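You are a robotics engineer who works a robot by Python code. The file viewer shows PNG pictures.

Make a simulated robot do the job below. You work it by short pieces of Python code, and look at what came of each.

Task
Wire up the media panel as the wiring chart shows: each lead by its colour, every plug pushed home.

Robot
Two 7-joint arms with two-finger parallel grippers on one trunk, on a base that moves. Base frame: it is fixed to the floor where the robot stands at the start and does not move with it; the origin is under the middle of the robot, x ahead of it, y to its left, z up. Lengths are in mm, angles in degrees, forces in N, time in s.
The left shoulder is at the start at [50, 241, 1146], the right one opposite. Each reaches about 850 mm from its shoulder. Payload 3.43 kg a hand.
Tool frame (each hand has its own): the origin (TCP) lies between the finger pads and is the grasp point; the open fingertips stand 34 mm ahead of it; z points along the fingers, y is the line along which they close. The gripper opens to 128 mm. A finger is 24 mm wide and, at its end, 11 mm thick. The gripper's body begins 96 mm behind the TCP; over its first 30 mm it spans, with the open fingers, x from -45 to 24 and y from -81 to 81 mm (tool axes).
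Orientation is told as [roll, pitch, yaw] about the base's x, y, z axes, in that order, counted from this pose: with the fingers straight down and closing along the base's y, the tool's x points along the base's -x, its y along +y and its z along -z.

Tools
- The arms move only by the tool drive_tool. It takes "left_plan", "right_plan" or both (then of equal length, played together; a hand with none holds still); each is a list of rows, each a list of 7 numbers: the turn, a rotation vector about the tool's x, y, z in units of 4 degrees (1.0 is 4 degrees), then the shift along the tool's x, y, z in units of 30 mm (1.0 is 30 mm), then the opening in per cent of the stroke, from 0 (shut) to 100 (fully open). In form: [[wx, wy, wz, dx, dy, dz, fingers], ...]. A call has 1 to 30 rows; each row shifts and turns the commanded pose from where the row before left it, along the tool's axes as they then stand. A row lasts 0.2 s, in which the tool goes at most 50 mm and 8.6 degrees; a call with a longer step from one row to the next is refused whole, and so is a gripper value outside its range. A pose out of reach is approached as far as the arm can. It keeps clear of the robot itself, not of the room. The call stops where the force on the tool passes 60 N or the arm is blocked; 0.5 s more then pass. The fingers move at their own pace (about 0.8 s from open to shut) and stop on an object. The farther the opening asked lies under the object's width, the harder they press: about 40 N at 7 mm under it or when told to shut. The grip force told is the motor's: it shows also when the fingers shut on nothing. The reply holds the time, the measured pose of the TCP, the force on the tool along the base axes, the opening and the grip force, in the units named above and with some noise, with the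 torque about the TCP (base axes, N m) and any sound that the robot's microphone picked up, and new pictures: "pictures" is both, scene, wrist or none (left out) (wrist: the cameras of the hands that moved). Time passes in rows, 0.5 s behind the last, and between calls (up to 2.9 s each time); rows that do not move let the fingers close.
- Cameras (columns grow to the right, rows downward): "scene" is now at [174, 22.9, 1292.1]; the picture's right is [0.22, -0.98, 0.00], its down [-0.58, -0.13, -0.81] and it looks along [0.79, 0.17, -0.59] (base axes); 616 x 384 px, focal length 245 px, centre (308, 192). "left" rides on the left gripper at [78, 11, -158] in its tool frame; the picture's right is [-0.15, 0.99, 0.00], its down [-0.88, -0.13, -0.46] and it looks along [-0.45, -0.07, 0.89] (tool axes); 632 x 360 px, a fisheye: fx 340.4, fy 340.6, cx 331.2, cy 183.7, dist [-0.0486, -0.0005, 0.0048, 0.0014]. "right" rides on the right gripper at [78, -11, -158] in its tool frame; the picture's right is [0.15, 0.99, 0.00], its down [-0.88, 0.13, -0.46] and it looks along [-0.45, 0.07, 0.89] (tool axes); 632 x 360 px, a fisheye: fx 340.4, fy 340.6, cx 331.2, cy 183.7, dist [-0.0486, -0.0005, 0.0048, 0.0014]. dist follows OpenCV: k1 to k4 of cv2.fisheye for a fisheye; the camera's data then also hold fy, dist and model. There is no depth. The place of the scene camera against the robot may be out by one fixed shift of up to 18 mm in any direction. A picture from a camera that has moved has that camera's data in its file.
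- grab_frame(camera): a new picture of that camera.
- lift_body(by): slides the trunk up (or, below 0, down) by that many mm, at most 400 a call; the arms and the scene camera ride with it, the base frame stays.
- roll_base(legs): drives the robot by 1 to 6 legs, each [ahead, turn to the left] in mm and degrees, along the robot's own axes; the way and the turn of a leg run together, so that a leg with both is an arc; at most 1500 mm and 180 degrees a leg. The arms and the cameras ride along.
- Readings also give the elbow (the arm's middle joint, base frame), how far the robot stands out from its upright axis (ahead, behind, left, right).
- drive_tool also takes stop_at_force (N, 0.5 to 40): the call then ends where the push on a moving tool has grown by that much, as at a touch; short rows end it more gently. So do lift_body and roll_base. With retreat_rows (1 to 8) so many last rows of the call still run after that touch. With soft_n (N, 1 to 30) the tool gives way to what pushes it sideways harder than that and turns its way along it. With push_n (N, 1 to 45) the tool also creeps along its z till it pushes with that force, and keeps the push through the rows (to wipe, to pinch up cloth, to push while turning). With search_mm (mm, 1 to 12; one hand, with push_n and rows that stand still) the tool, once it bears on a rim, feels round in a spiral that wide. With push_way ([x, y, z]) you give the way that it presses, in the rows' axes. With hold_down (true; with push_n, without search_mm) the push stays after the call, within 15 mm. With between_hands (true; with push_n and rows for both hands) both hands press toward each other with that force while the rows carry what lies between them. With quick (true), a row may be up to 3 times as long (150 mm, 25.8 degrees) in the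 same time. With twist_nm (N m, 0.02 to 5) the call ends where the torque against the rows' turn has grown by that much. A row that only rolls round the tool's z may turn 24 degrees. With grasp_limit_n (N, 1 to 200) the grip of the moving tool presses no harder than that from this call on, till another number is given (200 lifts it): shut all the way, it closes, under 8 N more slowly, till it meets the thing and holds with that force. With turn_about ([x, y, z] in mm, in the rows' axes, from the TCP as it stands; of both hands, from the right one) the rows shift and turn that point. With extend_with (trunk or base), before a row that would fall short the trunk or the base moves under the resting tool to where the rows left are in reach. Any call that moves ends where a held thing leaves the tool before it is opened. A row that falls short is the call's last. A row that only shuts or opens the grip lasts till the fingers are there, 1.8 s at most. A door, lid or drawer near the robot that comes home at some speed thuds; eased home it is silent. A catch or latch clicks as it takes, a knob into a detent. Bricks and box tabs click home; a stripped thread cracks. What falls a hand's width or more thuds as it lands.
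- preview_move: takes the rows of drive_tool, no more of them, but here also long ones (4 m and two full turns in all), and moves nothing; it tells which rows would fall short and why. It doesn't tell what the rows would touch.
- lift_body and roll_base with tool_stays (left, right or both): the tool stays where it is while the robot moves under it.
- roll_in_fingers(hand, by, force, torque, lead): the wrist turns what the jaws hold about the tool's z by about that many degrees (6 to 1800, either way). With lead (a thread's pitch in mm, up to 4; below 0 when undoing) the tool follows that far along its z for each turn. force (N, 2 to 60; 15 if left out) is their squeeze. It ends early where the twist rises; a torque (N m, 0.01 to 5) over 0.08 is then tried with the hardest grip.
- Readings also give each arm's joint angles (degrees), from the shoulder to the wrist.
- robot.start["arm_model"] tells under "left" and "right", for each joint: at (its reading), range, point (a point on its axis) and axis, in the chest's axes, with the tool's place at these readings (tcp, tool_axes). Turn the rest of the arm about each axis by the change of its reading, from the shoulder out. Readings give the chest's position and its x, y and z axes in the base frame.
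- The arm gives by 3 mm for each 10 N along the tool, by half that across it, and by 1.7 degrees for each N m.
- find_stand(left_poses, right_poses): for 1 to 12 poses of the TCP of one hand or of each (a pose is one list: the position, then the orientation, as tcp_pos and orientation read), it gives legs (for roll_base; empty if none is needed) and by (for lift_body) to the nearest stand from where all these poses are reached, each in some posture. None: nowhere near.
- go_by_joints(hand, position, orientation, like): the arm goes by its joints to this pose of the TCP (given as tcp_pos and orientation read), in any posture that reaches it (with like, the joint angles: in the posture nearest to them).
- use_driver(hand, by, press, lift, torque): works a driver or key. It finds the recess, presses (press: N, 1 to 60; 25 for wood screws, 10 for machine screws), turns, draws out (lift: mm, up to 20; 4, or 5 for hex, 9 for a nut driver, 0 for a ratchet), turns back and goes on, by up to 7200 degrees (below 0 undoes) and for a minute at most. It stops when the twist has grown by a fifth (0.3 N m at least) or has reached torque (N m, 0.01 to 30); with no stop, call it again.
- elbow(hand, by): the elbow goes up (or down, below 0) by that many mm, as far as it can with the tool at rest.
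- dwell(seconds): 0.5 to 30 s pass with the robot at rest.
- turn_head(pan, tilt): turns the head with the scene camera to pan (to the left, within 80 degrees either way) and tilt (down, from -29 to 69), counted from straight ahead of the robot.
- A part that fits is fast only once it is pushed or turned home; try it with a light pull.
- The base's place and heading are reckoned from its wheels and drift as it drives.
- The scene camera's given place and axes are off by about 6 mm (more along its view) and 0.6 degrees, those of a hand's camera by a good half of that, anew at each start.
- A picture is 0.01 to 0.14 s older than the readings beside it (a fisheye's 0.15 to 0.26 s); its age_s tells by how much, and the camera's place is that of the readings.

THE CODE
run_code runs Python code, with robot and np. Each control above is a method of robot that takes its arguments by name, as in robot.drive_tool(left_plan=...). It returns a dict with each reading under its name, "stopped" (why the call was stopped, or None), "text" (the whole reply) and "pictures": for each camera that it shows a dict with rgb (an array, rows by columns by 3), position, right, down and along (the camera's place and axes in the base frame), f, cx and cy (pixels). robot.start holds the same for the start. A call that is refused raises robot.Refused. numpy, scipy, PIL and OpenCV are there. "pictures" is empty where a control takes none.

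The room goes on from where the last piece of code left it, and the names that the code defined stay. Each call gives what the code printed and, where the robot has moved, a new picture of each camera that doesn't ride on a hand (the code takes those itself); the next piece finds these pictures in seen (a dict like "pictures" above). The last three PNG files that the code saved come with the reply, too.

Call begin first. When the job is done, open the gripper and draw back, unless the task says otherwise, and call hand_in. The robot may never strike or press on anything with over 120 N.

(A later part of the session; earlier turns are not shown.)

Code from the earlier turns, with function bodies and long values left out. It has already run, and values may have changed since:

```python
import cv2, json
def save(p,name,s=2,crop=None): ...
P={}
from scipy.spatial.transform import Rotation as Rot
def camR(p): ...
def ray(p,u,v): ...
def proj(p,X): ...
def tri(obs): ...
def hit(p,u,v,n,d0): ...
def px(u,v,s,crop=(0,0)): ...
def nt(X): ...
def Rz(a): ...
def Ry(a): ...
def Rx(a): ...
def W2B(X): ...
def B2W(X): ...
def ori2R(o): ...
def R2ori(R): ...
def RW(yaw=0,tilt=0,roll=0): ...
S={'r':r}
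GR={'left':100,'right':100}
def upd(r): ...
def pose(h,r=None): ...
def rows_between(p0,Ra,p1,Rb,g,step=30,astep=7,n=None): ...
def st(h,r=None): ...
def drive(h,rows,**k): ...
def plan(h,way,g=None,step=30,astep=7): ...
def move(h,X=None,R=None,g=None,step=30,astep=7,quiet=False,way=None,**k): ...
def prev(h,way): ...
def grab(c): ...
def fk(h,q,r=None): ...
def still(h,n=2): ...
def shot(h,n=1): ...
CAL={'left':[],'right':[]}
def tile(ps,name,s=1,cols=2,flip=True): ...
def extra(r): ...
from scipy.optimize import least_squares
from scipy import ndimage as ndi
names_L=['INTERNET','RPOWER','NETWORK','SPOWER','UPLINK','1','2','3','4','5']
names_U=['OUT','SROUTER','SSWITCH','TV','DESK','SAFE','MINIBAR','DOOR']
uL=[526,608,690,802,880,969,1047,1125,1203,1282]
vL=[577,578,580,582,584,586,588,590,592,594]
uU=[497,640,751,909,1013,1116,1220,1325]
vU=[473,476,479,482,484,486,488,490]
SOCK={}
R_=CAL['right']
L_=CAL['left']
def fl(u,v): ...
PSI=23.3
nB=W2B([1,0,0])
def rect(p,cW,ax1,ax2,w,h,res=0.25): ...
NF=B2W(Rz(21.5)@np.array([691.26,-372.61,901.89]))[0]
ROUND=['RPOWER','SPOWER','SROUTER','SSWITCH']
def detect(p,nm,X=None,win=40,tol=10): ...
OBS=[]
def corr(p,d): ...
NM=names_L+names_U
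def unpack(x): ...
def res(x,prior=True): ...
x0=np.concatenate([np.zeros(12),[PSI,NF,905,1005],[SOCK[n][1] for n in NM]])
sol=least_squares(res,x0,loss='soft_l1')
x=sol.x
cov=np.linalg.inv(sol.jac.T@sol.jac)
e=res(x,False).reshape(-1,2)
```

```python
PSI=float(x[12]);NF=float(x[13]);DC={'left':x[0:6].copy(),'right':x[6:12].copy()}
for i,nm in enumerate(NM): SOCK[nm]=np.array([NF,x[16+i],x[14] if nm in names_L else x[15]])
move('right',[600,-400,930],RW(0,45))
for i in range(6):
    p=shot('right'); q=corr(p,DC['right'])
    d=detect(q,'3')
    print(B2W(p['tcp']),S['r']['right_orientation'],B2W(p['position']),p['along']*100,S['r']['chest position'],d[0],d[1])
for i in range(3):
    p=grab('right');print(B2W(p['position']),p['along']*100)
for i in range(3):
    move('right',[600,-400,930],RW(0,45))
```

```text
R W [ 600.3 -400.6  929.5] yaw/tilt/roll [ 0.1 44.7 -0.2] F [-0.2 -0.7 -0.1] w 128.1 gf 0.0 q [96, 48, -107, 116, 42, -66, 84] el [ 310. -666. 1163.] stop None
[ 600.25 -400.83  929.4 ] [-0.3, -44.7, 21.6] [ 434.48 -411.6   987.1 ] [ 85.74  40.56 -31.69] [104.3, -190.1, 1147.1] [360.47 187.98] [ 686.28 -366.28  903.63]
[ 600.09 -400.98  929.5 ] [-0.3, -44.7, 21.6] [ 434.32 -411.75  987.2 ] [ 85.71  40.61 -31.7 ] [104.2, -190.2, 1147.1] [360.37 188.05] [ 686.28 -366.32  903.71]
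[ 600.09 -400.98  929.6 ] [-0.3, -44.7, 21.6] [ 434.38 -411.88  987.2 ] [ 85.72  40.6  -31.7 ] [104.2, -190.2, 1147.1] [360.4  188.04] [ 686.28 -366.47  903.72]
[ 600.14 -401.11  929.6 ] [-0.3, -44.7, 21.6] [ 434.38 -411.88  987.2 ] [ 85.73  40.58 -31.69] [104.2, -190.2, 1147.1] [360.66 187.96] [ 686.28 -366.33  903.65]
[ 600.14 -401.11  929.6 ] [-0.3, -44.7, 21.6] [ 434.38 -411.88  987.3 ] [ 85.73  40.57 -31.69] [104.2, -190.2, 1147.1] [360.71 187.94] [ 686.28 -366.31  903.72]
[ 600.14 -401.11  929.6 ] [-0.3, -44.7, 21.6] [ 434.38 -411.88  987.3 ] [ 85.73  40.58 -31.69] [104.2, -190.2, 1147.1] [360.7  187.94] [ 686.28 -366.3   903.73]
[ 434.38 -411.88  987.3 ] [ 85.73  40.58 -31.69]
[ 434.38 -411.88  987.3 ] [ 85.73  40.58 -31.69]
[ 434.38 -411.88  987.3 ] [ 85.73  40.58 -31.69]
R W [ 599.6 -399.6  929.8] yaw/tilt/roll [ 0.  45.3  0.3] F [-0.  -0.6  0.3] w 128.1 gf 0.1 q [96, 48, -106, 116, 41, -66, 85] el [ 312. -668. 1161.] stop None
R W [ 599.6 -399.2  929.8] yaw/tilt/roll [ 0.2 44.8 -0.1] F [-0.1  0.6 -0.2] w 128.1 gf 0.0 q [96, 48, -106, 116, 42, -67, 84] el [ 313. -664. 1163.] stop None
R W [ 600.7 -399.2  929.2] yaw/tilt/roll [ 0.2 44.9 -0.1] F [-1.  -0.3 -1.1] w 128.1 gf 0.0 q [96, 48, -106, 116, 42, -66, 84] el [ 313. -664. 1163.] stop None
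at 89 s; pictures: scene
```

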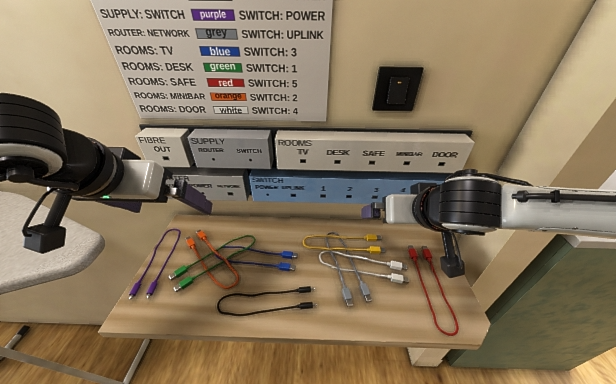

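```python
def shot(h,n=3):
    r=still(h,n); p=dict(grab(h)); p['tcp'],p['R']=pose(h); p['hand']=h; return corr(p,DC[h])
V=[]
for X,y,t in [([600,-470,860],0,10),([560,-380,850],0,0),([520,-320,850],0,0),([600,-400,840],0,45)]:
    move('right',X,RW(y,t)); V.append(shot('right'))
tile(V,'a.png',1.5,2)
```

```text
R W [ 600.  -468.5  862. ] yaw/tilt/roll [-0.2 10.   0.4] F [-0.6  0.  -0.6] w 128.1 gf 0.0 q [96, 44, -107, 85, 88, -70, 44] el [ 329. -650. 1161.] stop None
R W [ 559.7 -380.6  847.5] yaw/tilt/roll [-0.2 -0.  -0.2] F [ 0.3 -0.3  0.6] w 128.1 gf 0.2 q [93, 32, -106, 82, 94, -76, 52] el [ 362. -596. 1154.] stop None
R W [ 518.2 -321.8  850.8] yaw/tilt/roll [-0.3  0.1  0. ] F [ 0.4  0.5 -0.7] w 128.1 gf 0.1 q [93, 28, -105, 91, 92, -77, 64] el [ 369. -575. 1152.] stop None
R W [ 601.5 -398.1  841.2] yaw/tilt/roll [ 0.4 44.9  0.3] F [-0.3  0.4 -0.7] w 128.1 gf 0.0 q [90, 44, -117, 110, 29, -59, 95] el [ 324. -649. 1137.] stop None
at 99 s; pictures: scene, a.png
```

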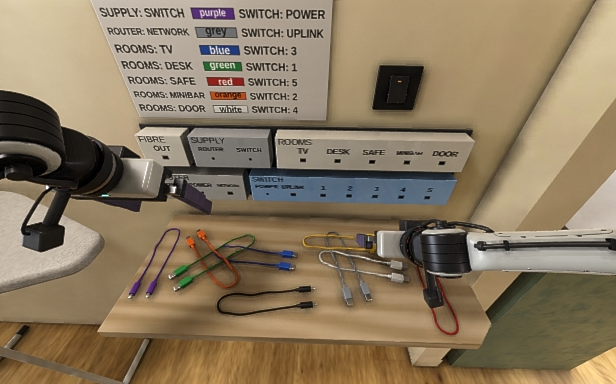

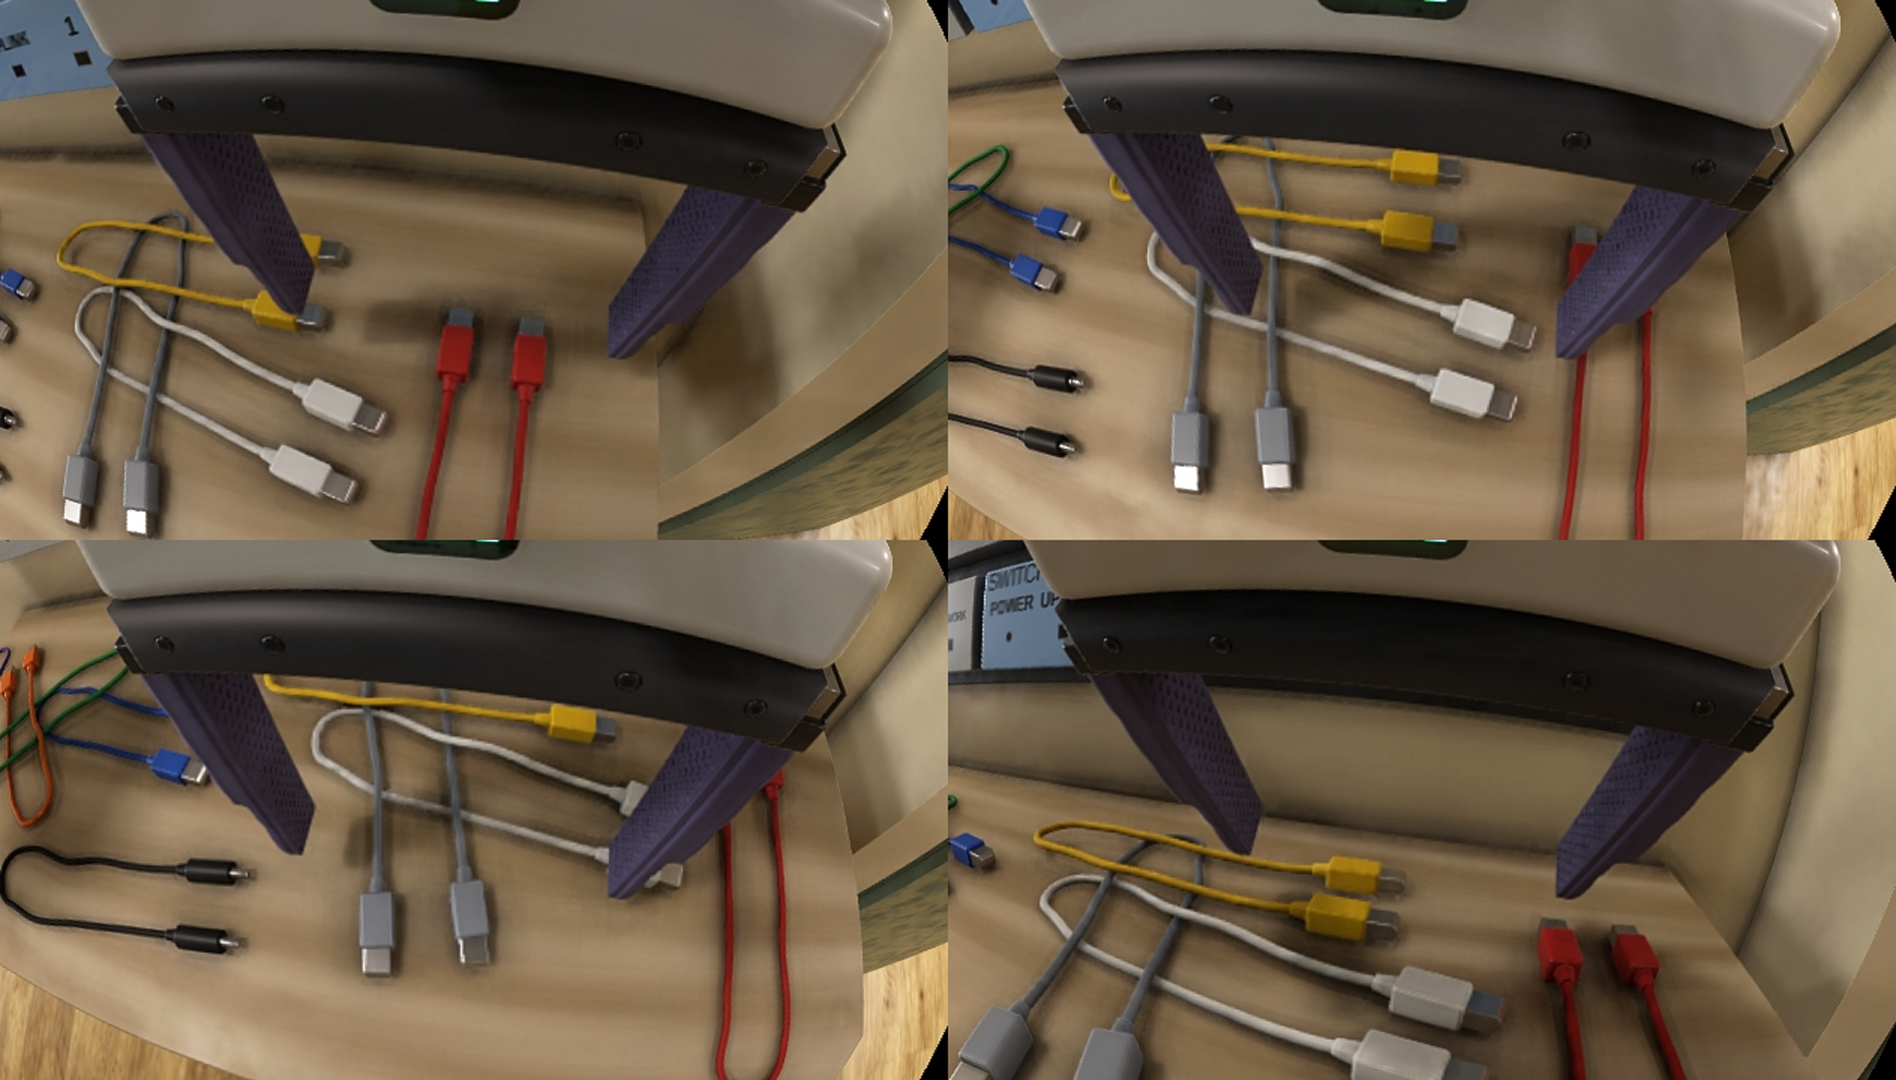

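```python
def cropf(p,c,w,h,s):
    im=p['rgb'][::-1,::-1]; x0=int(c[0]-w/2);y0=int(c[1]-h/2); im=np.pad(im,((100,100),(100,100),(0,0)))[y0+100:y0+h+100,x0+100:x0+w+100]
    return cv2.resize(im,None,fx=s,fy=s,interpolation=cv2.INTER_CUBIC)
ims=[cropf(V[0],(330,240),100,75,6),cropf(V[0],(215,295),100,75,6),cropf(V[3],(430,280),100,75,6),
cropf(V[3],(325,320),100,75,6),cropf(V[2],(283,255),100,75,6),cropf(V[2],(135,245),100,75,6)]
tile(ims,'a.png',1,3,flip=False)
def F(u,v,s=1.5,ox=0,oy=0): a=px(u-ox,v-oy,s); return (631-a[0],359-a[1])
X,e=tri([(V[0],*F(331,405)),(V[1],*F(1483,322,ox=948)),(V[3],*F(1430,991,ox=948,oy=540))]);print(B2W(X),e)
X,e=tri([(V[0],*F(104,369)),(V[1],*F(1205,312,ox=948)),(V[2],*F(378,797,oy=540)),(V[3],*F(1075,945,ox=948,oy=540))]);print(B2W(X),e)
```

```text
[ 567.05 -416.03  792.57] [1.22 1.11 0.52]
[ 555.06 -278.15  786.35] [1.17 2.3  0.74 0.89]
at 99 s; pictures: a.png
```

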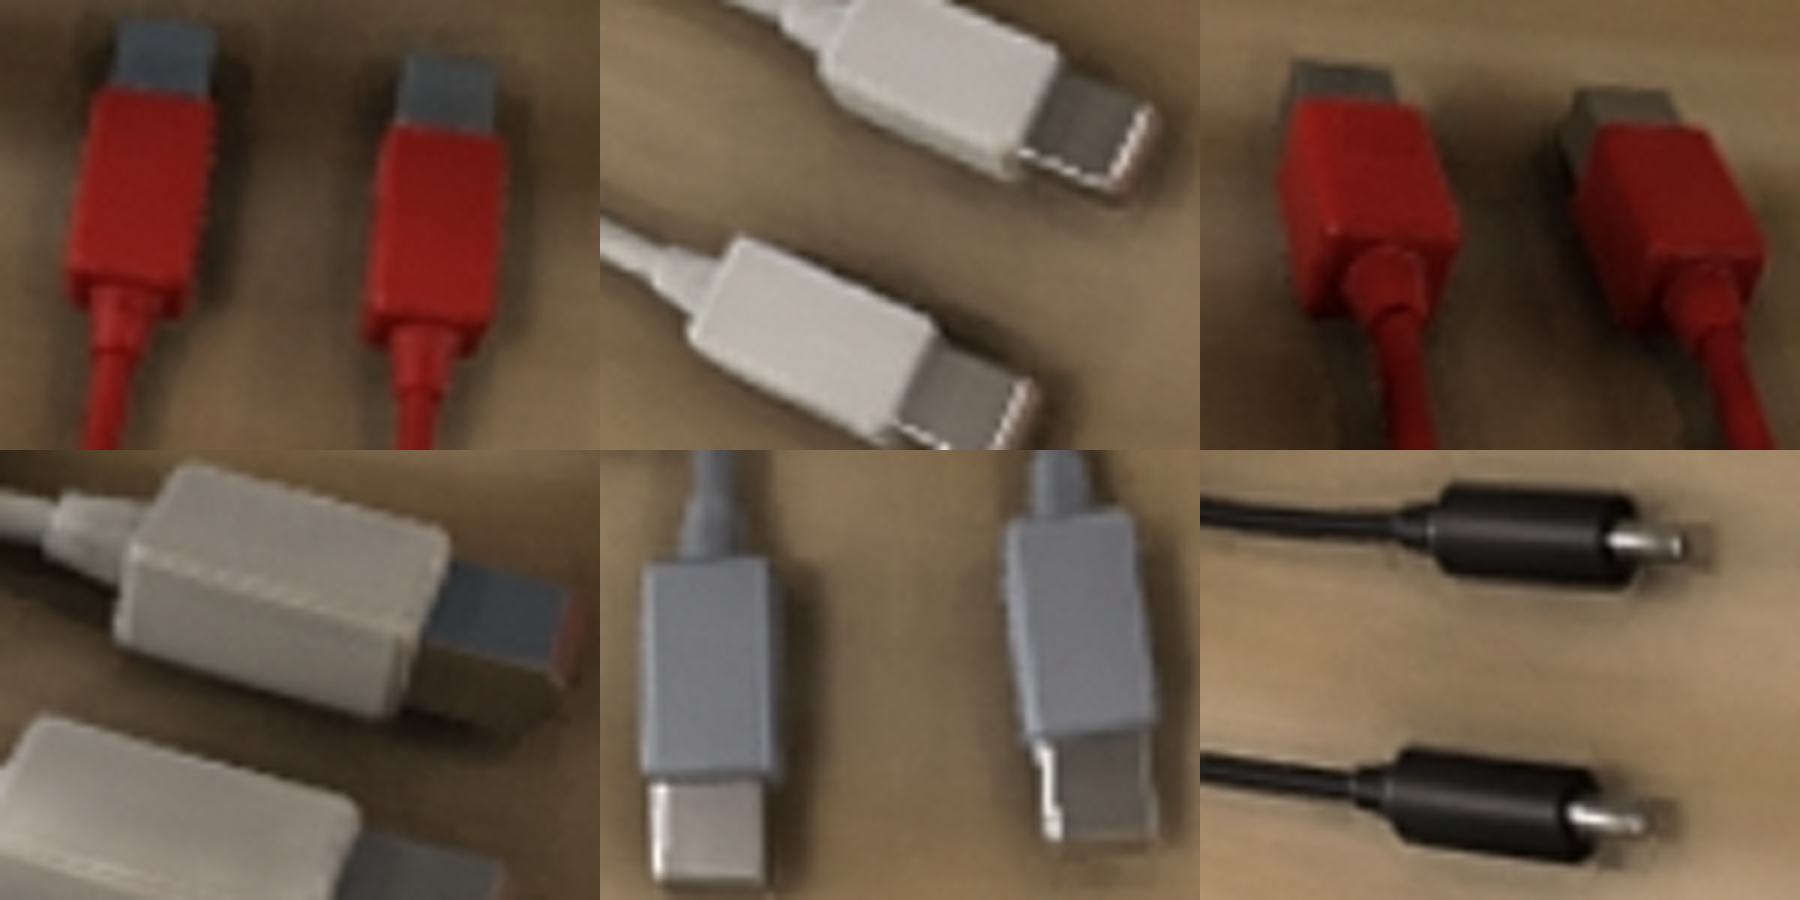

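```python
def rel(h,dW,step=30,quiet=False,**k):
    p,R=pose(h); r=drive(h,rows_between(p,R,p+W2B(dW),R,GR[h],step),**k)
    if not quiet: st(h)
    return r
move('right',[480,-400,830],RW(0,45),g=15)
r=rel('right',[0,0,-28],step=1.5,stop_at_force=3)
still('right',3);st('right')
rel('right',[0,0,20])
move('right',[490,-400,830],RW(0,0))
r=rel('right',[0,0,-28],step=1.5,stop_at_force=3)
still('right',3);st('right')
rel('right',[0,0,40])
```

```text
R W [ 480.5 -400.8  826. ] yaw/tilt/roll [ 0.1 45.5 -0.1] F [-0.3  0.4  0. ] w 19.0 gf 0.1 q [82, 51, -119, 133, 14, -76, 106] el [ 299. -678. 1109.] stop None
  >> stopped in row 13 (right hand): the force on the tool changed by as much as was asked; the commanded pose now lies on the row's line, as far along as the tool got
R W [ 479.2 -400.8  812.9] yaw/tilt/roll [ 0.1 45.5 -0.1] F [-0.5 -0.4 -0.5] w 19.0 gf 0.0 q [80, 50, -119, 131, 11, -75, 107] el [ 298. -675. 1101.] stop stopped in row 13 (right hand): the force on the tool changed by as much as was asked; the commanded pose now lies on the row's line, as far along as the tool got
R W [ 479.2 -400.7  812.9] yaw/tilt/roll [ 0.1 45.5 -0.1] F [-0.4  0.1 -1. ] w 19.0 gf 0.1 q [80, 50, -119, 131, 11, -75, 107] el [ 298. -675. 1101.] stop None
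R W [ 479.5 -400.8  831.4] yaw/tilt/roll [ 0.1 45.5 -0.1] F [ 0.6  0.3 -1.1] w 19.0 gf 0.0 q [82, 51, -118, 133, 14, -76, 105] el [ 294. -682. 1109.] stop None
R W [ 490.7 -400.1  831.7] yaw/tilt/roll [ 0.1 -0.3  0.1] F [0.1 0.1 0.1] w 19.0 gf 0.0 q [92, 42, -108, 100, 89, -73, 60] el [ 336. -642. 1154.] stop None
  >> stopped in row 14 (right hand): the force on the tool changed by as much as was asked; the commanded pose now lies on the row's line, as far along as the tool got
R W [ 492.4 -399.9  813.2] yaw/tilt/roll [ 0.1 -0.2  0.1] F [ 0.7 -0.1  0.5] w 19.0 gf 0.1 q [90, 41, -108, 99, 87, -72, 60] el [ 335. -637. 1146.] stop stopped in row 14 (right hand): the force on the tool changed by as much as was asked; the commanded pose now lies on the row's line, as far along as the tool got
R W [ 491.6 -399.1  814. ] yaw/tilt/roll [ 0.1 -0.2  0.1] F [-0.1 -0.5  0.3] w 19.0 gf 0.0 q [90, 41, -108, 100, 87, -72, 60] el [ 335. -637. 1146.] stop None
R W [ 489.7 -401.1  855. ] yaw/tilt/roll [-0.  -0.2  0.1] F [ 0.6 -0.1  0.5] w 19.0 gf 0.1 q [94, 43, -106, 102, 91, -77, 60] el [ 329. -647. 1160.] stop None
at 112 s; pictures: scene
```

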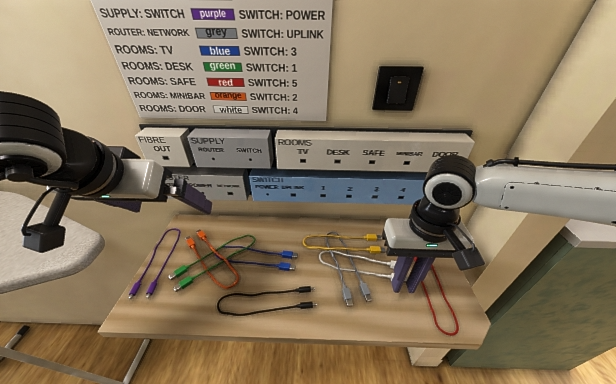

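```python
ZS=779.3
def top(p,c,w,h,z=None,res=0.25,grid=10,lab=True):
    z=ZS+12 if z is None else z
    im,a,b=rect(p,[c[0],c[1],z],[0,-1,0],[-1,0,0],w,h,res); im=im.copy()
    if grid:
        ov=im.copy()
        for t in np.arange(np.ceil((c[1]-w/2)/grid)*grid,c[1]+w/2,grid):
            u=int(round((c[1]-t-a[0])/res)); cv2.line(ov,(u,0),(u,im.shape[0]),(0,255,255),1)
        for n in np.arange(np.ceil((c[0]-h/2)/grid)*grid,c[0]+h/2,grid):
            v=int(round((c[0]-n-b[0])/res)); cv2.line(ov,(0,v),(im.shape[1],v),(0,255,255),1)
        im=cv2.addWeighted(ov,.3,im,.7,0)
        if lab:
            g2=grid*(1 if grid/res>=45 else 2)
            for t in np.arange(np.ceil((c[1]-w/2)/g2)*g2,c[1]+w/2,g2):
                cv2.putText(im,'%d'%t,(int((c[1]-t-a[0])/res)-14,12),0,.42,(255,255,255),1,cv2.LINE_AA)
            for n in np.arange(np.ceil((c[0]-h/2)/g2)*g2,c[0]+h/2,g2):
                cv2.putText(im,'%d'%n,(2,int((c[0]-n-b[0])/res)+4),0,.42,(255,255,255),1,cv2.LINE_AA)
    return im
tile([top(V[2],(480,-295),70,70,res=.125),top(V[1],(480,-295),70,70,res=.125),top(V[0],(600,-495),70,70,res=.125),top(V[2],(480,-190),70,70,z=ZS+6,res=.125),top(V[0],(550,-415),70,70,res=.125),top(V[3],(550,-415),70,70,res=.125)],'a.png',1,3,flip=False)
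```

```text
at 112 s; pictures: a.png
```

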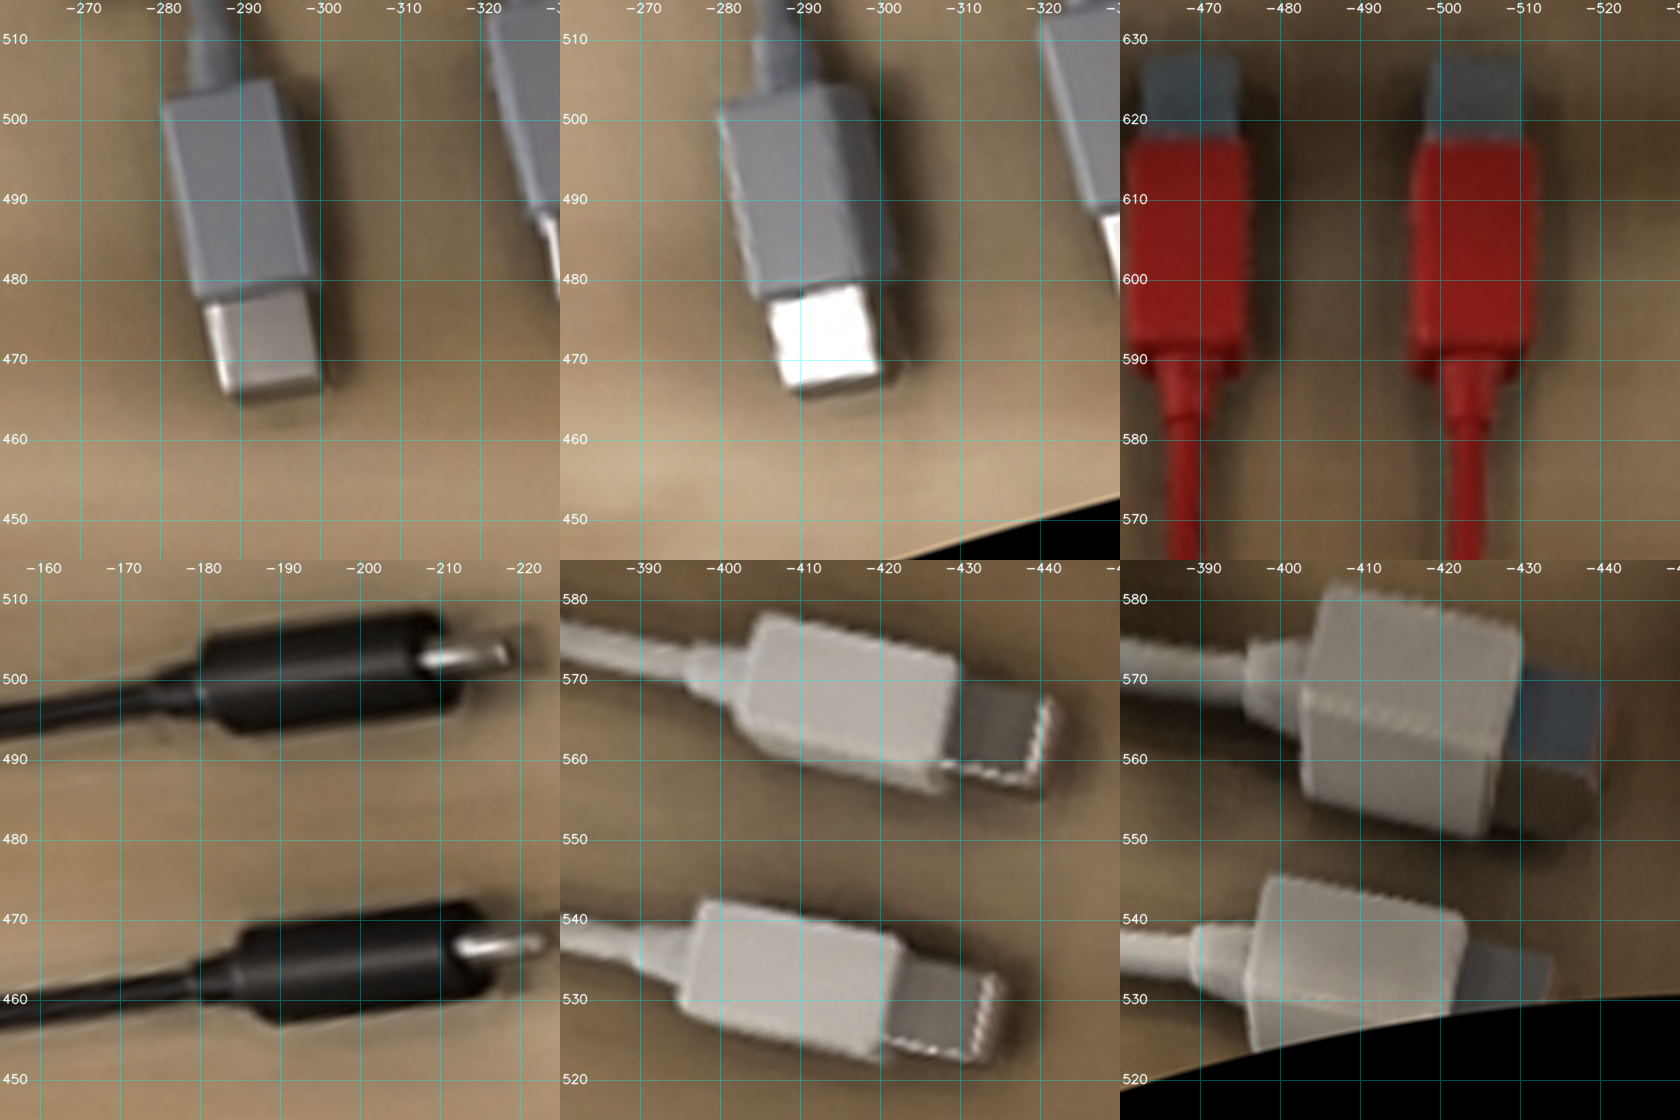

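```python
from scipy.optimize import minimize
def box(x0,x1,w,h): return np.array([[x,y,z] for x in (x0,x1) for y in (-w/2,w/2) for z in (-h/2,h/2)],float)
def cyl(x0,x1,d0,d1=None,n=16):
    d1=d0 if d1 is None else d1; a=np.arange(n)*2*np.pi/n
    return np.array([[x,d/2*np.cos(t),d/2*np.sin(t)] for x,d in ((x0,d0),(x1,d1)) for t in a])
def rbox(x0,x1,w,h,c=0.7):
    return np.vstack([box(x0,x1,w-2*c,h-2*c),box(x0+c,x1-c,w,h-2*c),box(x0+c,x1-c,w-2*c,h)])
MOD={'net':dict(body=rbox(-13,13,15,13),boot=cyl(-21,-13,6,8),nose=box(13,26,12,8),hl=13,tip=26,w=15,h=13),
     'pow':dict(body=cyl(-14,14,12),boot=cyl(-21,-14,4.5,6),nose=cyl(14,25,5.5),hl=14,tip=25,w=12,h=12)}
def kind(c): return 'pow' if c in('black','purple') else 'net'
def PR(yaw,pitch=0,roll=0): return Rz(yaw)@Ry(-pitch)@Rx(roll)   # plug axes in wall frame; pitch>0 = nose up
def pproj(p,c,R,pts): return proj(p,(pts@R.T+c)@Rz(PSI).T)
def hullsd(uv,G):
    H=cv2.convexHull(uv.astype(np.float32))[:,0,:].astype(float); E=np.roll(H,-1,0)-H
    N=np.stack([E[:,1],-E[:,0]],1); L=np.linalg.norm(N,axis=1); ok=L>1e-4; N=N[ok]/L[ok,None];H=H[ok]
    if ((H.mean(0)-H)*N).sum(1).mean()>0: N=-N
    return (G@N.T-(H*N).sum(1)).max(-1)
def fgmap(rgb,col):
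    f=rgb.astype(float)+4; R,G,B=f[...,0],f[...,1],f[...,2]; s=R+G+B; r,g,b=R/s,G/s,B/s
    def ramp(x,a,b): return np.clip((x-a)/(b-a),0,1)
    if col=='red': return ramp(r-g,.17,.42)
    if col=='orange': return ramp(r-g,.15,.33)
    if col=='yellow': return ramp(-b,-.20,-.10)
    if col=='green': return ramp(g-r,-.04,.2)
    if col=='blue': return ramp(b-r,-.13,.25)
    if col=='purple': return ramp(b-g,-.06,.16)
    if col=='black': return ramp(-s/np.percentile(s,70),-.55,-.25)
    if col=='white': return ramp(b-r,-.16,-.07)
    if col=='grey': return ramp(b-r,-.15,-.02)
def fitplug(ps,col,n,t,yaw,roll=0,free=(),z=None,pitch=0):
    m=MOD[kind(col)]; ps=ps if isinstance(ps,list) else [ps]
    z0=z if z is not None else ZS+(m['w'] if abs(abs(roll)-90)<20 else m['h'])/2
    D=[]
    for p in ps:
        uv=pproj(p,np.array([n,t,z0]),PR(yaw,pitch,roll),np.vstack([m['body'],m['boot']]))
        a=np.maximum(uv.min(0)-12,0).astype(int);b=np.minimum(uv.max(0)+12,[631,359]).astype(int)
        G=np.stack(np.meshgrid(np.arange(a[0],b[0]),np.arange(a[1],b[1])),-1).astype(float)
        D.append((p,G,fgmap(p['rgb'][a[1]:b[1],a[0]:b[0]],col)))
    def par(x):
        d=dict(z=z0,pitch=pitch,roll=roll)
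        for k,v in zip(free,x[3:]): d[k]=v
        return np.array([x[0],x[1],d['z']]),PR(x[2],d['pitch'],d['roll']),d
    def rs(x,sg):
        c,R,_=par(x);o=[]
        for p,G,f in D:
            sd=np.minimum(hullsd(pproj(p,c,R,m['body']),G),hullsd(pproj(p,c,R,m['boot']),G))
            s=1/(1+np.exp(np.clip(sd/sg,-30,30))); e=s-f
            if col in('white','grey','black'):
                sn=1/(1+np.exp(np.clip(hullsd(pproj(p,c,R,m['nose']),G)/sg,-30,30)))
                if col!='black': e=np.maximum(s,np.minimum(sn,f))-f
            o.append(e.ravel())
        return np.concatenate(o)
    x=np.array([n,t,yaw]+[dict(z=z0,pitch=pitch,roll=roll)[k] for k in free],float)
    for sg in (2.,0.55):
        x0=x.copy(); s=least_squares(lambda d:rs(x0+d-1,sg),np.ones(len(x)),diff_step=0.02,max_nfev=30); x=x0+s.x-1
    c,R,d=par(x)
    return dict(col=col,c=c,R=R,yaw=x[2],pitch=d['pitch'],roll=d['roll'],cost=s.cost)
def overlay(p,pl,half=40,s=5,more=None):
    m=MOD[kind(pl['col'])]; c=proj(p,W2B(pl['c'])); x0=int(c[0])-half;y0=int(c[1])-half
    im=np.pad(p['rgb'],((200,200),(200,200),(0,0)))[y0+200:y0+200+2*half,x0+200:x0+200+2*half]
    im=cv2.resize(im,None,fx=s,fy=s,interpolation=cv2.INTER_CUBIC); ov=im.copy()
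    def T(uv): return (((uv-[x0,y0])+.5)*s-.5).round().astype(np.int32)
    for k in('body','boot','nose'):
        cv2.polylines(ov,[cv2.convexHull(T(pproj(p,pl['c'],pl['R'],m[k])))],True,(0,255,255),1,cv2.LINE_AA)
    for X in more or []: cv2.polylines(ov,[T(proj(p,np.asarray(X)@Rz(PSI).T))],True,(255,0,255),1,cv2.LINE_AA)
    return cv2.addWeighted(ov,.6,im,.4,0)[::-1,::-1]
def pp(pl): print(pl['col'],pl['c'],'yaw %.1f pitch %.1f roll %.1f cost %.1f'%(pl['yaw'],pl['pitch'],pl['roll'],pl.get('cost',0)))
ims=[]
for p,col,n,t,y in [(V[0],'red',604,-504,0),(V[3],'red',604,-504,0),(V[0],'white',568,-416,-102),(V[3],'white',568,-416,-102),(V[2],'grey',491,-289,-170),(V[1],'grey',491,-289,-170),(V[2],'black',501,-196,-83),(V[1],'yellow',615,-390,-90)]:
    pl=fitplug(p,col,n,t,y);pp(pl);ims.append(overlay(p,pl))
tile(ims,'a.png',1,4,flip=False)
```

```text
red [ 604.08 -504.53  785.8 ] yaw -1.3 pitch 0.0 roll 0.0 cost 44.0
red [ 606.61 -505.    785.8 ] yaw -0.2 pitch 0.0 roll 0.0 cost 68.7
white [ 568.72 -414.44  785.8 ] yaw -103.7 pitch 0.0 roll 0.0 cost 137.1
white [ 571.85 -415.78  785.8 ] yaw -103.6 pitch 0.0 roll 0.0 cost 469.2
grey [ 492.58 -288.77  785.8 ] yaw -170.4 pitch 0.0 roll 0.0 cost 37.9
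grey [ 491.96 -288.23  785.8 ] yaw -170.0 pitch 0.0 roll 0.0 cost 65.0
black [ 500.59 -195.92  785.3 ] yaw -82.8 pitch 0.0 roll 0.0 cost 81.2
yellow [ 615.16 -374.31  785.8 ] yaw -90.9 pitch 0.0 roll 0.0 cost 7.2
at 112 s; pictures: a.png
```

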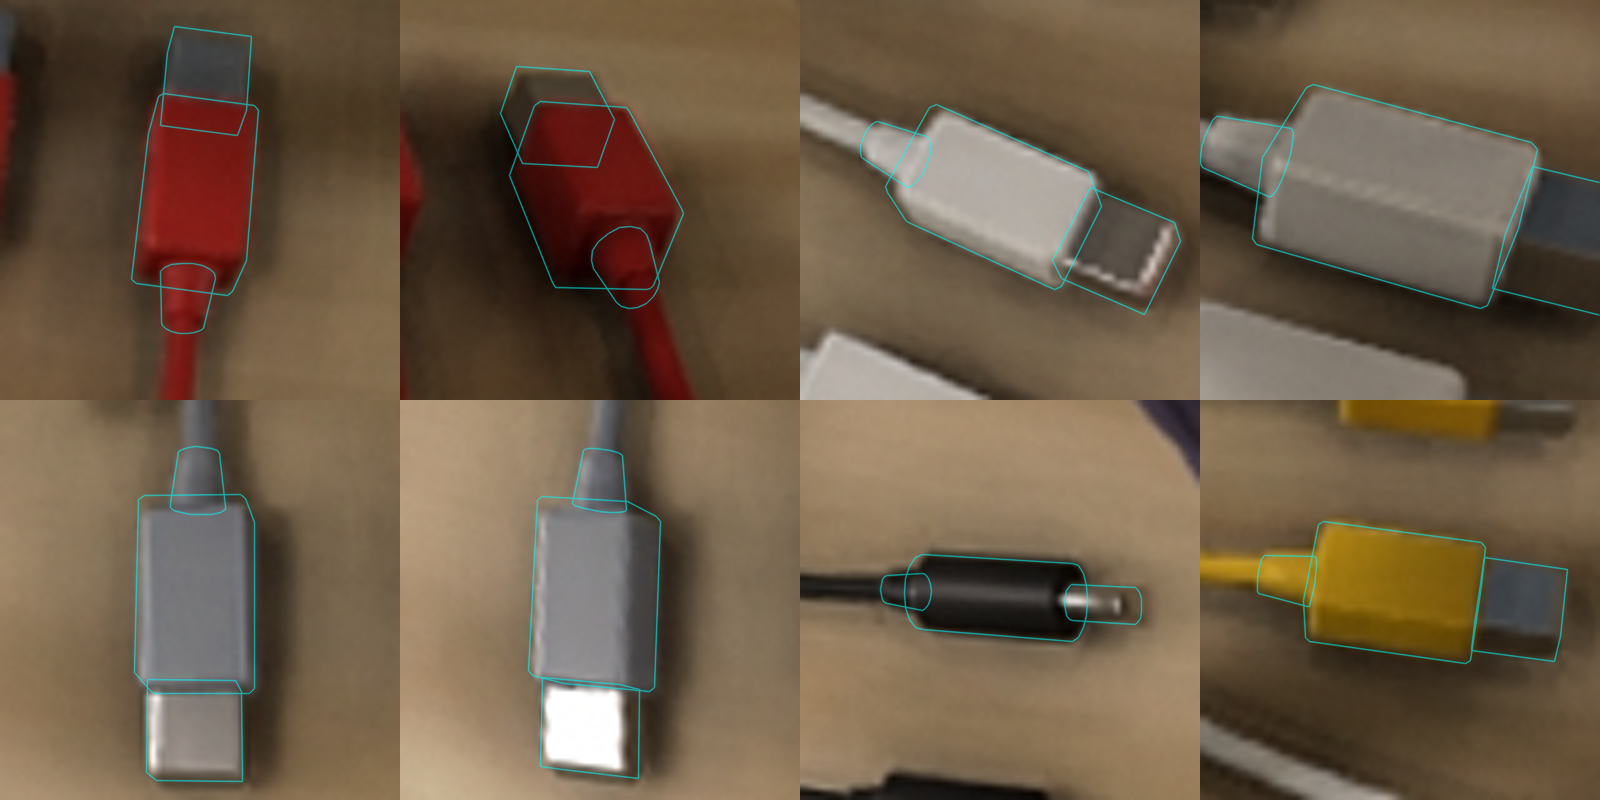

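```python
MOD['net'].update(body=rbox(-12.5,12.5,14.2,12.2),boot=cyl(-20.5,-12.5,6,7.5),nose=box(12.5,25,11.8,8),hl=12.5,tip=25,w=14.2,h=12.2)
def fingerov(p,w,half=40,s=6):
    out=[]
    for sg in (1,-1):
        pts=np.array([[12,sg*w/2,0],[12,sg*w/2,34],[-12,sg*w/2,34],[-12,sg*w/2,0]],float)
        uv=proj(p,pts@p['R'].T+p['tcp']); c=uv[1:3].mean(0); x0=int(c[0])-half;y0=int(c[1])-half
        im=cv2.resize(p['rgb'][y0:y0+2*half,x0:x0+2*half],None,fx=s,fy=s,interpolation=cv2.INTER_CUBIC)
        im=(255*(im/255.)**.7).astype(np.uint8)
        cv2.polylines(im,[(((uv-[x0,y0])+.5)*s-.5).round().astype(np.int32)],False,(0,255,255),1,cv2.LINE_AA); out.append(im[::-1,::-1])
    return out
pl_=corr(CAL['left'][0],DC['left'])
ims=fingerov(V[3],128.1,s=5)+fingerov(pl_,128.3,s=5)+fingerov(CAL['right'][0],128.1,s=5)+fingerov(CAL['left'][0],128.3,s=5)
tile(ims,'a.png',1,4,flip=False)
```

```text
at 112 s; pictures: a.png
```

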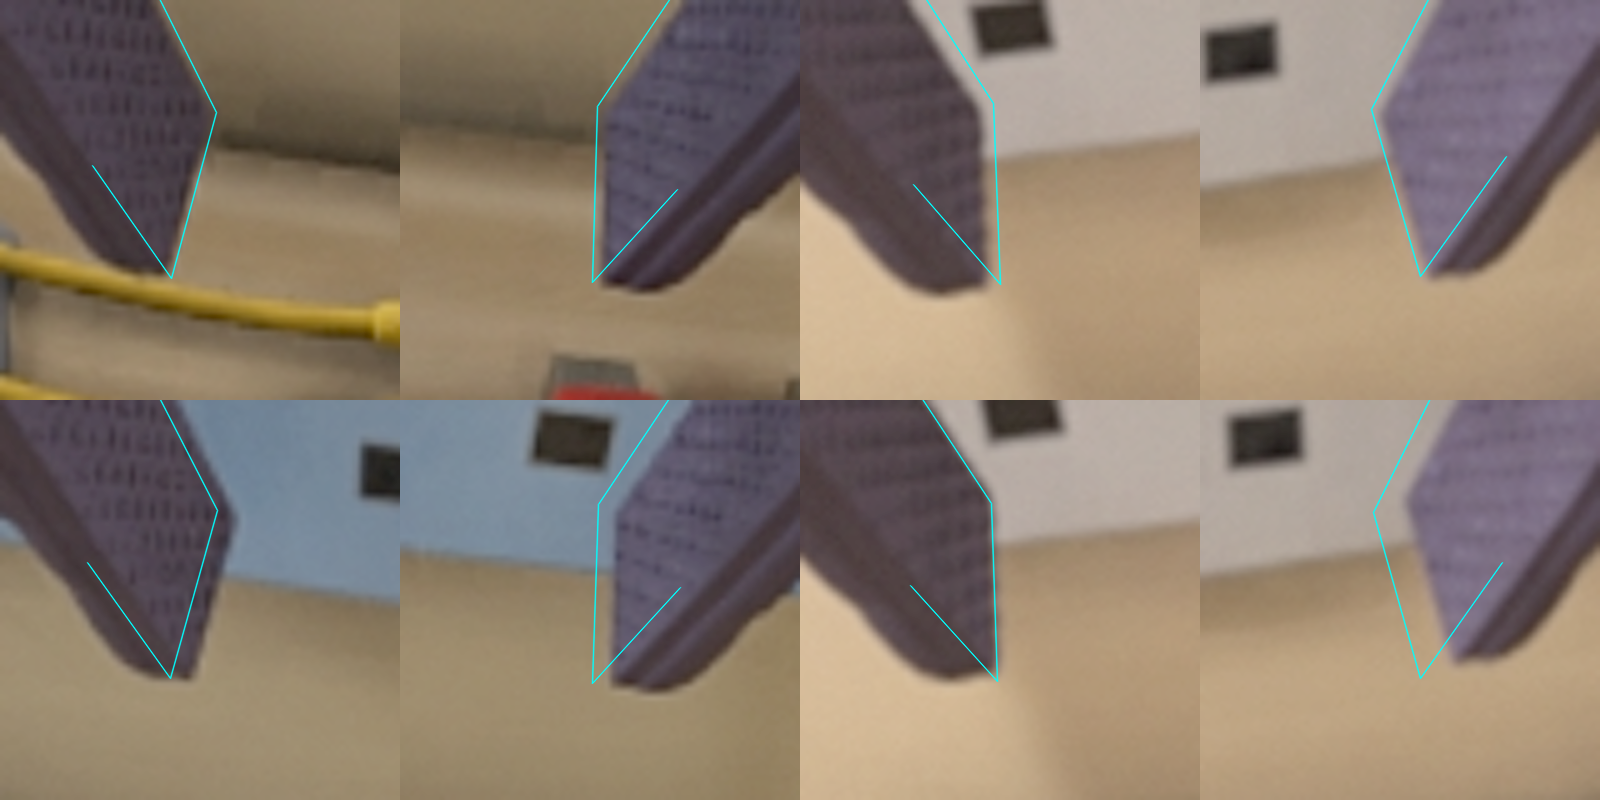

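```python
def err(h,X,R):
    p,Rm=pose(h); return W2B(X)-p, Rot.from_matrix(Rm.T@R).as_rotvec(degrees=True)
def fine(h,X,R=None,tol=0.45,atol=0.35,it=4,quiet=False,g=None,**k):
    X=np.asarray(X,float); R=pose(h)[1] if R is None else R
    r=move(h,X,R,quiet=True,g=g,**k)
    for i in range(it):
        if r['stopped']: break
        dp,dr=err(h,X,R)
        if np.linalg.norm(dp)<tol and np.linalg.norm(dr)<atol: break
        if np.linalg.norm(dp)>12: print('!! far off',dp); break
        ga=0.75; Rm=pose(h)[1]
        r=drive(h,[[*map(float,dr*ga/4),*map(float,Rm.T@dp*ga/30),GR[h]]],**{a:b for a,b in k.items() if a=='stop_at_force'})
    if not quiet: st(h)
    return r
def gpose(pl,tilt,clear=2.5,gap=1.3,back=None):
    m=MOD[kind(pl['col'])]; s,c=np.sin(np.radians(tilt)),np.cos(np.radians(tilt))
    xf=m['hl']-clear-(34*s+12*c) if back is None else -back-34*s
    X=np.array([pl['c'][0],pl['c'][1],0])+Rz(pl['yaw'])@np.array([xf,0,0]); X[2]=ZS+gap+34*c+12*abs(s)+0.8*abs(s)/.707
    return X,RW(pl['yaw'],tilt)
def pct(mm): return float(mm/128*100)
pl=fitplug([V[0]],'red',604,-504,0)
X,R=gpose(pl,45);print(X)
move('right',[560,-490,870],RW(0,45),g=pct(24))
fine('right',X+[0,0,30],R)
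p=shot('right');pl=fitplug(p,'red',*pl['c'][:2],pl['yaw']);pp(pl)
tile([overlay(p,pl,60,5),cv2.resize(p['rgb'][::-1,::-1],(1053,600))[:,200:800]],'a.png',1,2,flip=False)
```

```text
[ 582.01 -504.26  813.93]
R W [ 561.7 -489.5  868.7] yaw/tilt/roll [ 0.1 45.1  0.1] F [-0.1 -0.6 -0.6] w 23.8 gf 0.0 q [90, 66, -112, 122, 30, -56, 82] el [ 234. -724. 1132.] stop None
R W [ 580.6 -503.7  843.1] yaw/tilt/roll [-0.7 45.1  0.1] F [-0.9  0.1  0.6] w 23.8 gf 0.1 q [86, 64, -112, 116, 28, -51, 83] el [ 243. -722. 1122.] stop None
red [ 605.96 -503.69  785.4 ] yaw -1.1 pitch 0.0 roll 0.0 cost 54.6
at 117 s; pictures: scene, a.png
```

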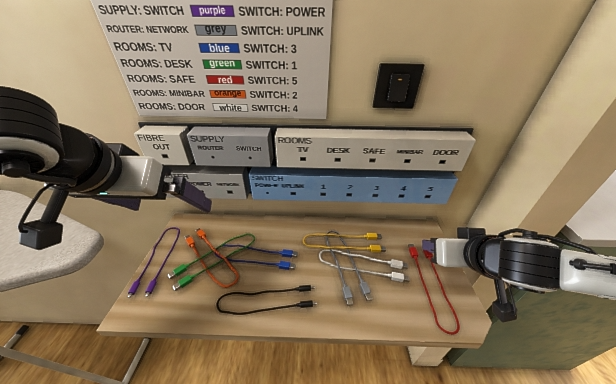

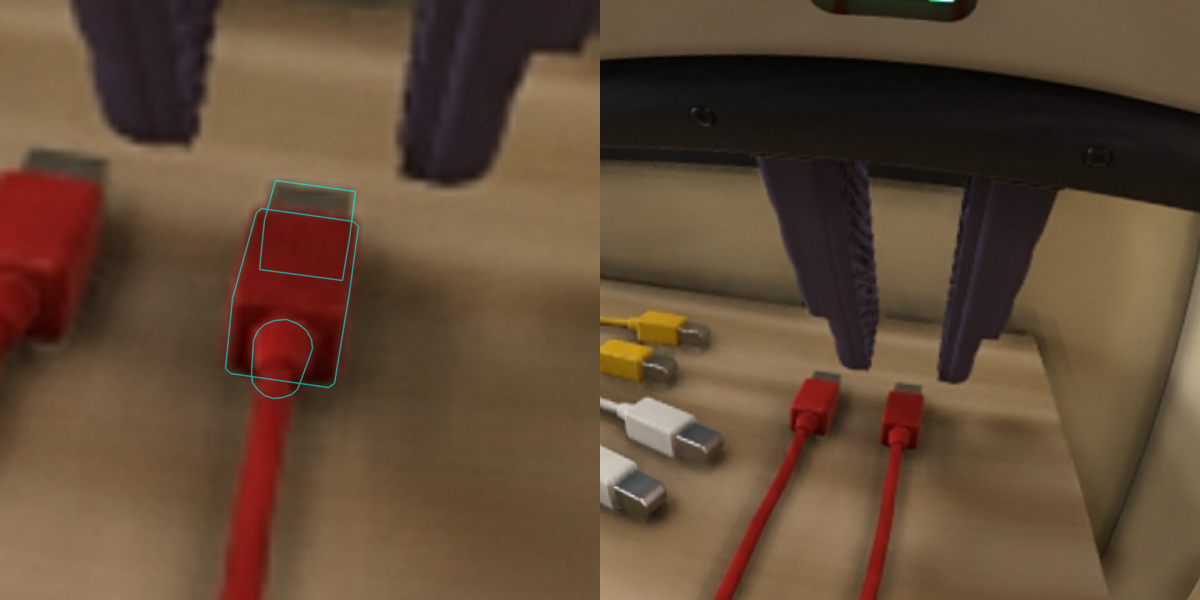

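```python
pl['c'][0]=604.8
X,R=gpose(pl,45)
move('right',X,R,step=5,stop_at_force=5)
for i in range(3):
    fine('right',X,R,it=0)
def grip(h,g,n=1):
    GR[h]=g; r=drive(h,[[0,0,0,0,0,0,g]]*n); return r
p0=shot('right')
grip('right',0,2);st('right')
p1=shot('right')
def attach(h,pl,center=True):
    p,R=pose(h); cB=W2B(pl['c']); RB=Rz(PSI)@pl['R']
    ct=R.T@(cB-p); Rt=R.T@RB
    if center:
        ct[1]=0; ax=Rt[:,0].copy(); ax[1]=0; ax/=np.linalg.norm(ax); y=np.array([0,np.sign(Rt[1,1]) or 1,0]); Rt=np.array([ax,y,np.cross(ax,y)]).T
    HELD[h]=dict(col=pl['col'],ct=ct,Rt=Rt)
HELD={}
def held(h,p=None):
    t,R=(p['tcp'],p['R']) if p else pose(h); H=HELD[h]; Rw=Rz(-PSI)@R@H['Rt']
    e=Rot.from_matrix(Rw).as_euler('xyz',degrees=True)
    return dict(col=H['col'],c=B2W(t+R@H['ct']),R=Rw,yaw=e[2],pitch=-e[1],roll=e[0])
attach('right',pl);print(HELD)
rel('right',[0,0,30],step=10)
p2=shot('right')
tile([overlay(p0,pl,40,6),overlay(p1,held('right',p1),40,6),overlay(p2,held('right',p2),40,6)],'a.png',1,3,flip=False)
```

```text
R W [ 583.9 -503.   813.5] yaw/tilt/roll [-1.1 45.1  0.1] F [ 0.1  0.2 -0.6] w 23.8 gf 0.1 q [82, 62, -111, 113, 23, -50, 87] el [ 251. -715. 1109.] stop None
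R W [ 582.  -502.2  814.8] yaw/tilt/roll [-1.7 44.5  0.1] F [ 0.5 -0.3 -0.2] w 23.8 gf 0.1 q [82, 62, -111, 113, 24, -51, 86] el [ 249. -712. 1111.] stop None
R W [ 582.3 -503.7  813.8] yaw/tilt/roll [-1.2 45.1 -0.4] F [-0.2  0.1  0.5] w 23.8 gf 0.0 q [82, 62, -111, 113, 23, -51, 86] el [ 249. -716. 1109.] stop None
R W [ 581.  -504.5  813.1] yaw/tilt/roll [-0.7 45.1  0.1] F [-0.2 -0.6  0.2] w 23.8 gf 0.0 q [81, 62, -111, 113, 23, -50, 86] el [ 248. -717. 1109.] stop None
  >> left_mean force: [0.12, -0.42, 0.01]
  >> right_mean force: [0.04, 0.15, -0.07]
R W [ 581.  -504.4  813.3] yaw/tilt/roll [-0.8 45.1  0.1] F [0.5 0.  0.6] w 13.7 gf 40.6 q [82, 62, -111, 113, 23, -50, 86] el [ 248. -717. 1109.] stop None
{'right': {'col': 'red', 'ct': array([ 2.98,  0.  , 36.53]), 'Rt': array([[-0.71,  0.  , -0.71],
       [ 0.  ,  1.  ,  0.  ],
       [ 0.71,  0.  , -0.71]])}}
R W [ 581.  -504.3  842.9] yaw/tilt/roll [-0.6 44.9  0.1] F [ 0.4  0.1 -0.4] w 13.7 gf 40.1 q [85, 64, -111, 115, 28, -51, 83] el [ 241. -722. 1127.] stop None
at 124 s; pictures: scene, a.png
```

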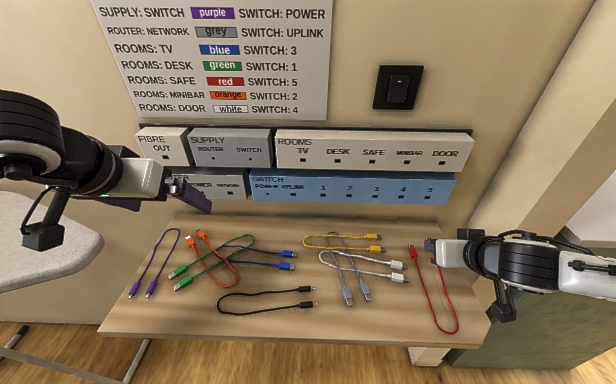

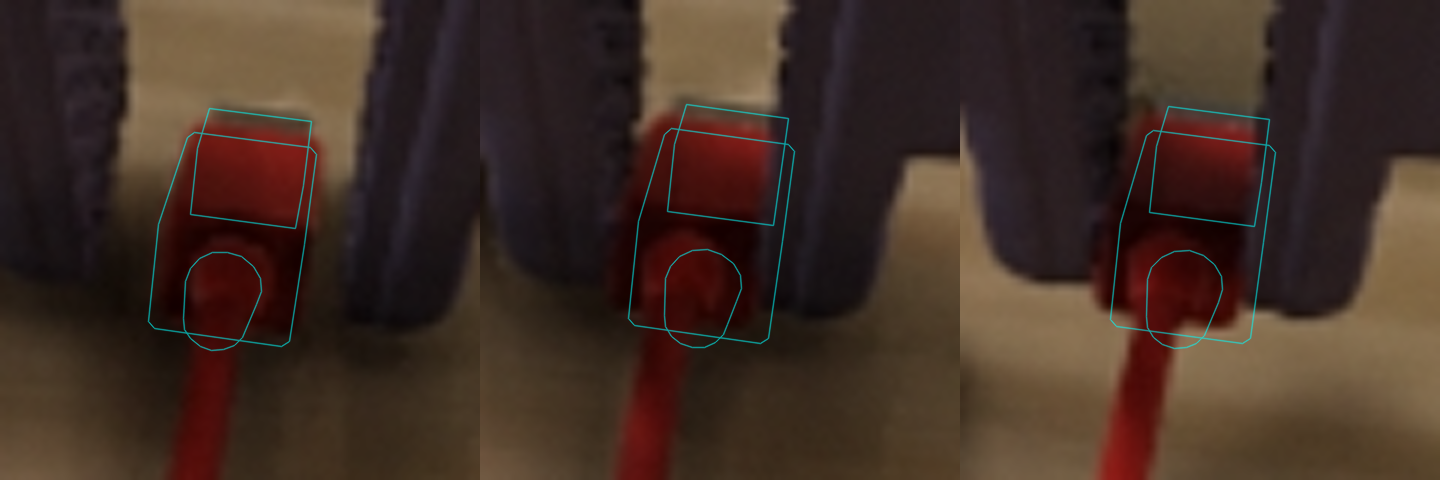

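```python
move('right',[590,-470,945],RW(0,45),step=20)
rec=[]
cum=np.zeros(3)
for d in [[0,0,0],[0,1,0],[0,-1,0],[0,0,1],[0,0,-1],[0,0.1,0],[0,-0.1,0],[0,3,0],[0,-3,0],[0,0.01,0],[0,0,0]]:
    cum+=d
    drive('right',[[0,0,0,*map(float,RW(0,45).T@W2B(d)/30),0]])
    p=shot('right',1)
    o=[detect(p,k) for k in ('3','5')]
    print(cum,B2W(p['tcp']),S['r']['right_orientation'],[ (q[0].round(2).tolist(),(q[1]-SOCK[k])[1:].round(2).tolist()) for q,k in zip(o,'35') if q],S['r']['chest position'])
save(p['rgb'][::-1,::-1],'a.png',2)
```

```text
R W [ 592.  -468.2  945.9] yaw/tilt/roll [-0.1 45.   0.1] F [ 0.1 -0.4  0.5] w 13.7 gf 39.7 q [96, 61, -105, 120, 45, -62, 74] el [ 256. -715. 1161.] stop None
  >> left_mean force: [-0.42, 0.6, 0.14]
  >> right_mean force: [-0.44, -0.02, -0.03]
[0. 0. 0.] [ 591.87 -468.49  945.4 ] [0.1, -45.0, 21.1] [([435.4, 182.28], [-0.87, 1.18])] [103.6, -189.0, 1148.4]
[0. 1. 0.] [ 591.87 -468.49  945.4 ] [0.1, -45.0, 21.1] [([435.52, 182.44], [-0.91, 1.31])] [103.6, -189.0, 1148.4]
[0. 0. 0.] [ 591.87 -468.49  945.4 ] [0.1, -45.0, 21.1] [([435.52, 182.38], [-0.88, 1.27])] [103.6, -189.0, 1148.4]
[0. 0. 1.] [ 591.22 -469.32  946.2 ] [0.1, -45.1, 21.1] [([437.18, 181.25], [1.64, 0.51])] [103.5, -189.0, 1148.4]
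[0. 0. 0.] [ 591.07 -469.15  946.2 ] [0.1, -45.0, 21.0] [([436.83, 181.17], [1.59, 0.28])] [103.6, -189.0, 1148.4]
[0.  0.1 0. ] [ 591.99 -469.83  945.  ] [0.1, -45.0, 21.0] [([437.03, 182.21], [0.2, -0.02])] [103.5, -189.0, 1148.4]
[0. 0. 0.] [ 591.9  -469.79  945.  ] [0.1, -45.0, 21.0] [([436.84, 182.28], [0.13, 0.1])] [103.6, -189.0, 1148.4]
[0. 3. 0.] [ 589.61 -467.4   944.8 ] [0.1, -45.0, 21.0] [([434.02, 182.07], [0.08, -1.31])] [103.6, -189.0, 1148.4]
[0. 0. 0.] [ 590.59 -469.29  945.8 ] [0.1, -45.1, 21.1] [([436.13, 181.52], [0.84, -0.3])] [103.6, -189.0, 1148.4]
  >> left_mean force: [0.18, 0.52, -0.11]
  >> right_mean force: [-0.18, -0.19, -0.73]
[0.   0.01 0.  ] [ 590.59 -469.29  945.7 ] [0.0, -45.0, 21.1] [([436.11, 181.84], [0.75, -0.19])] [103.6, -189.0, 1148.4]
  >> left_mean force: [0.27, 0.4, -0.02]
  >> right_mean force: [0.1, 0.5, -0.19]
[0.   0.01 0.  ] [ 590.59 -469.29  945.8 ] [0.0, -45.0, 21.1] [([436.13, 181.81], [0.76, -0.2])] [103.6, -189.0, 1148.4]
at 133 s; pictures: scene, a.png
```

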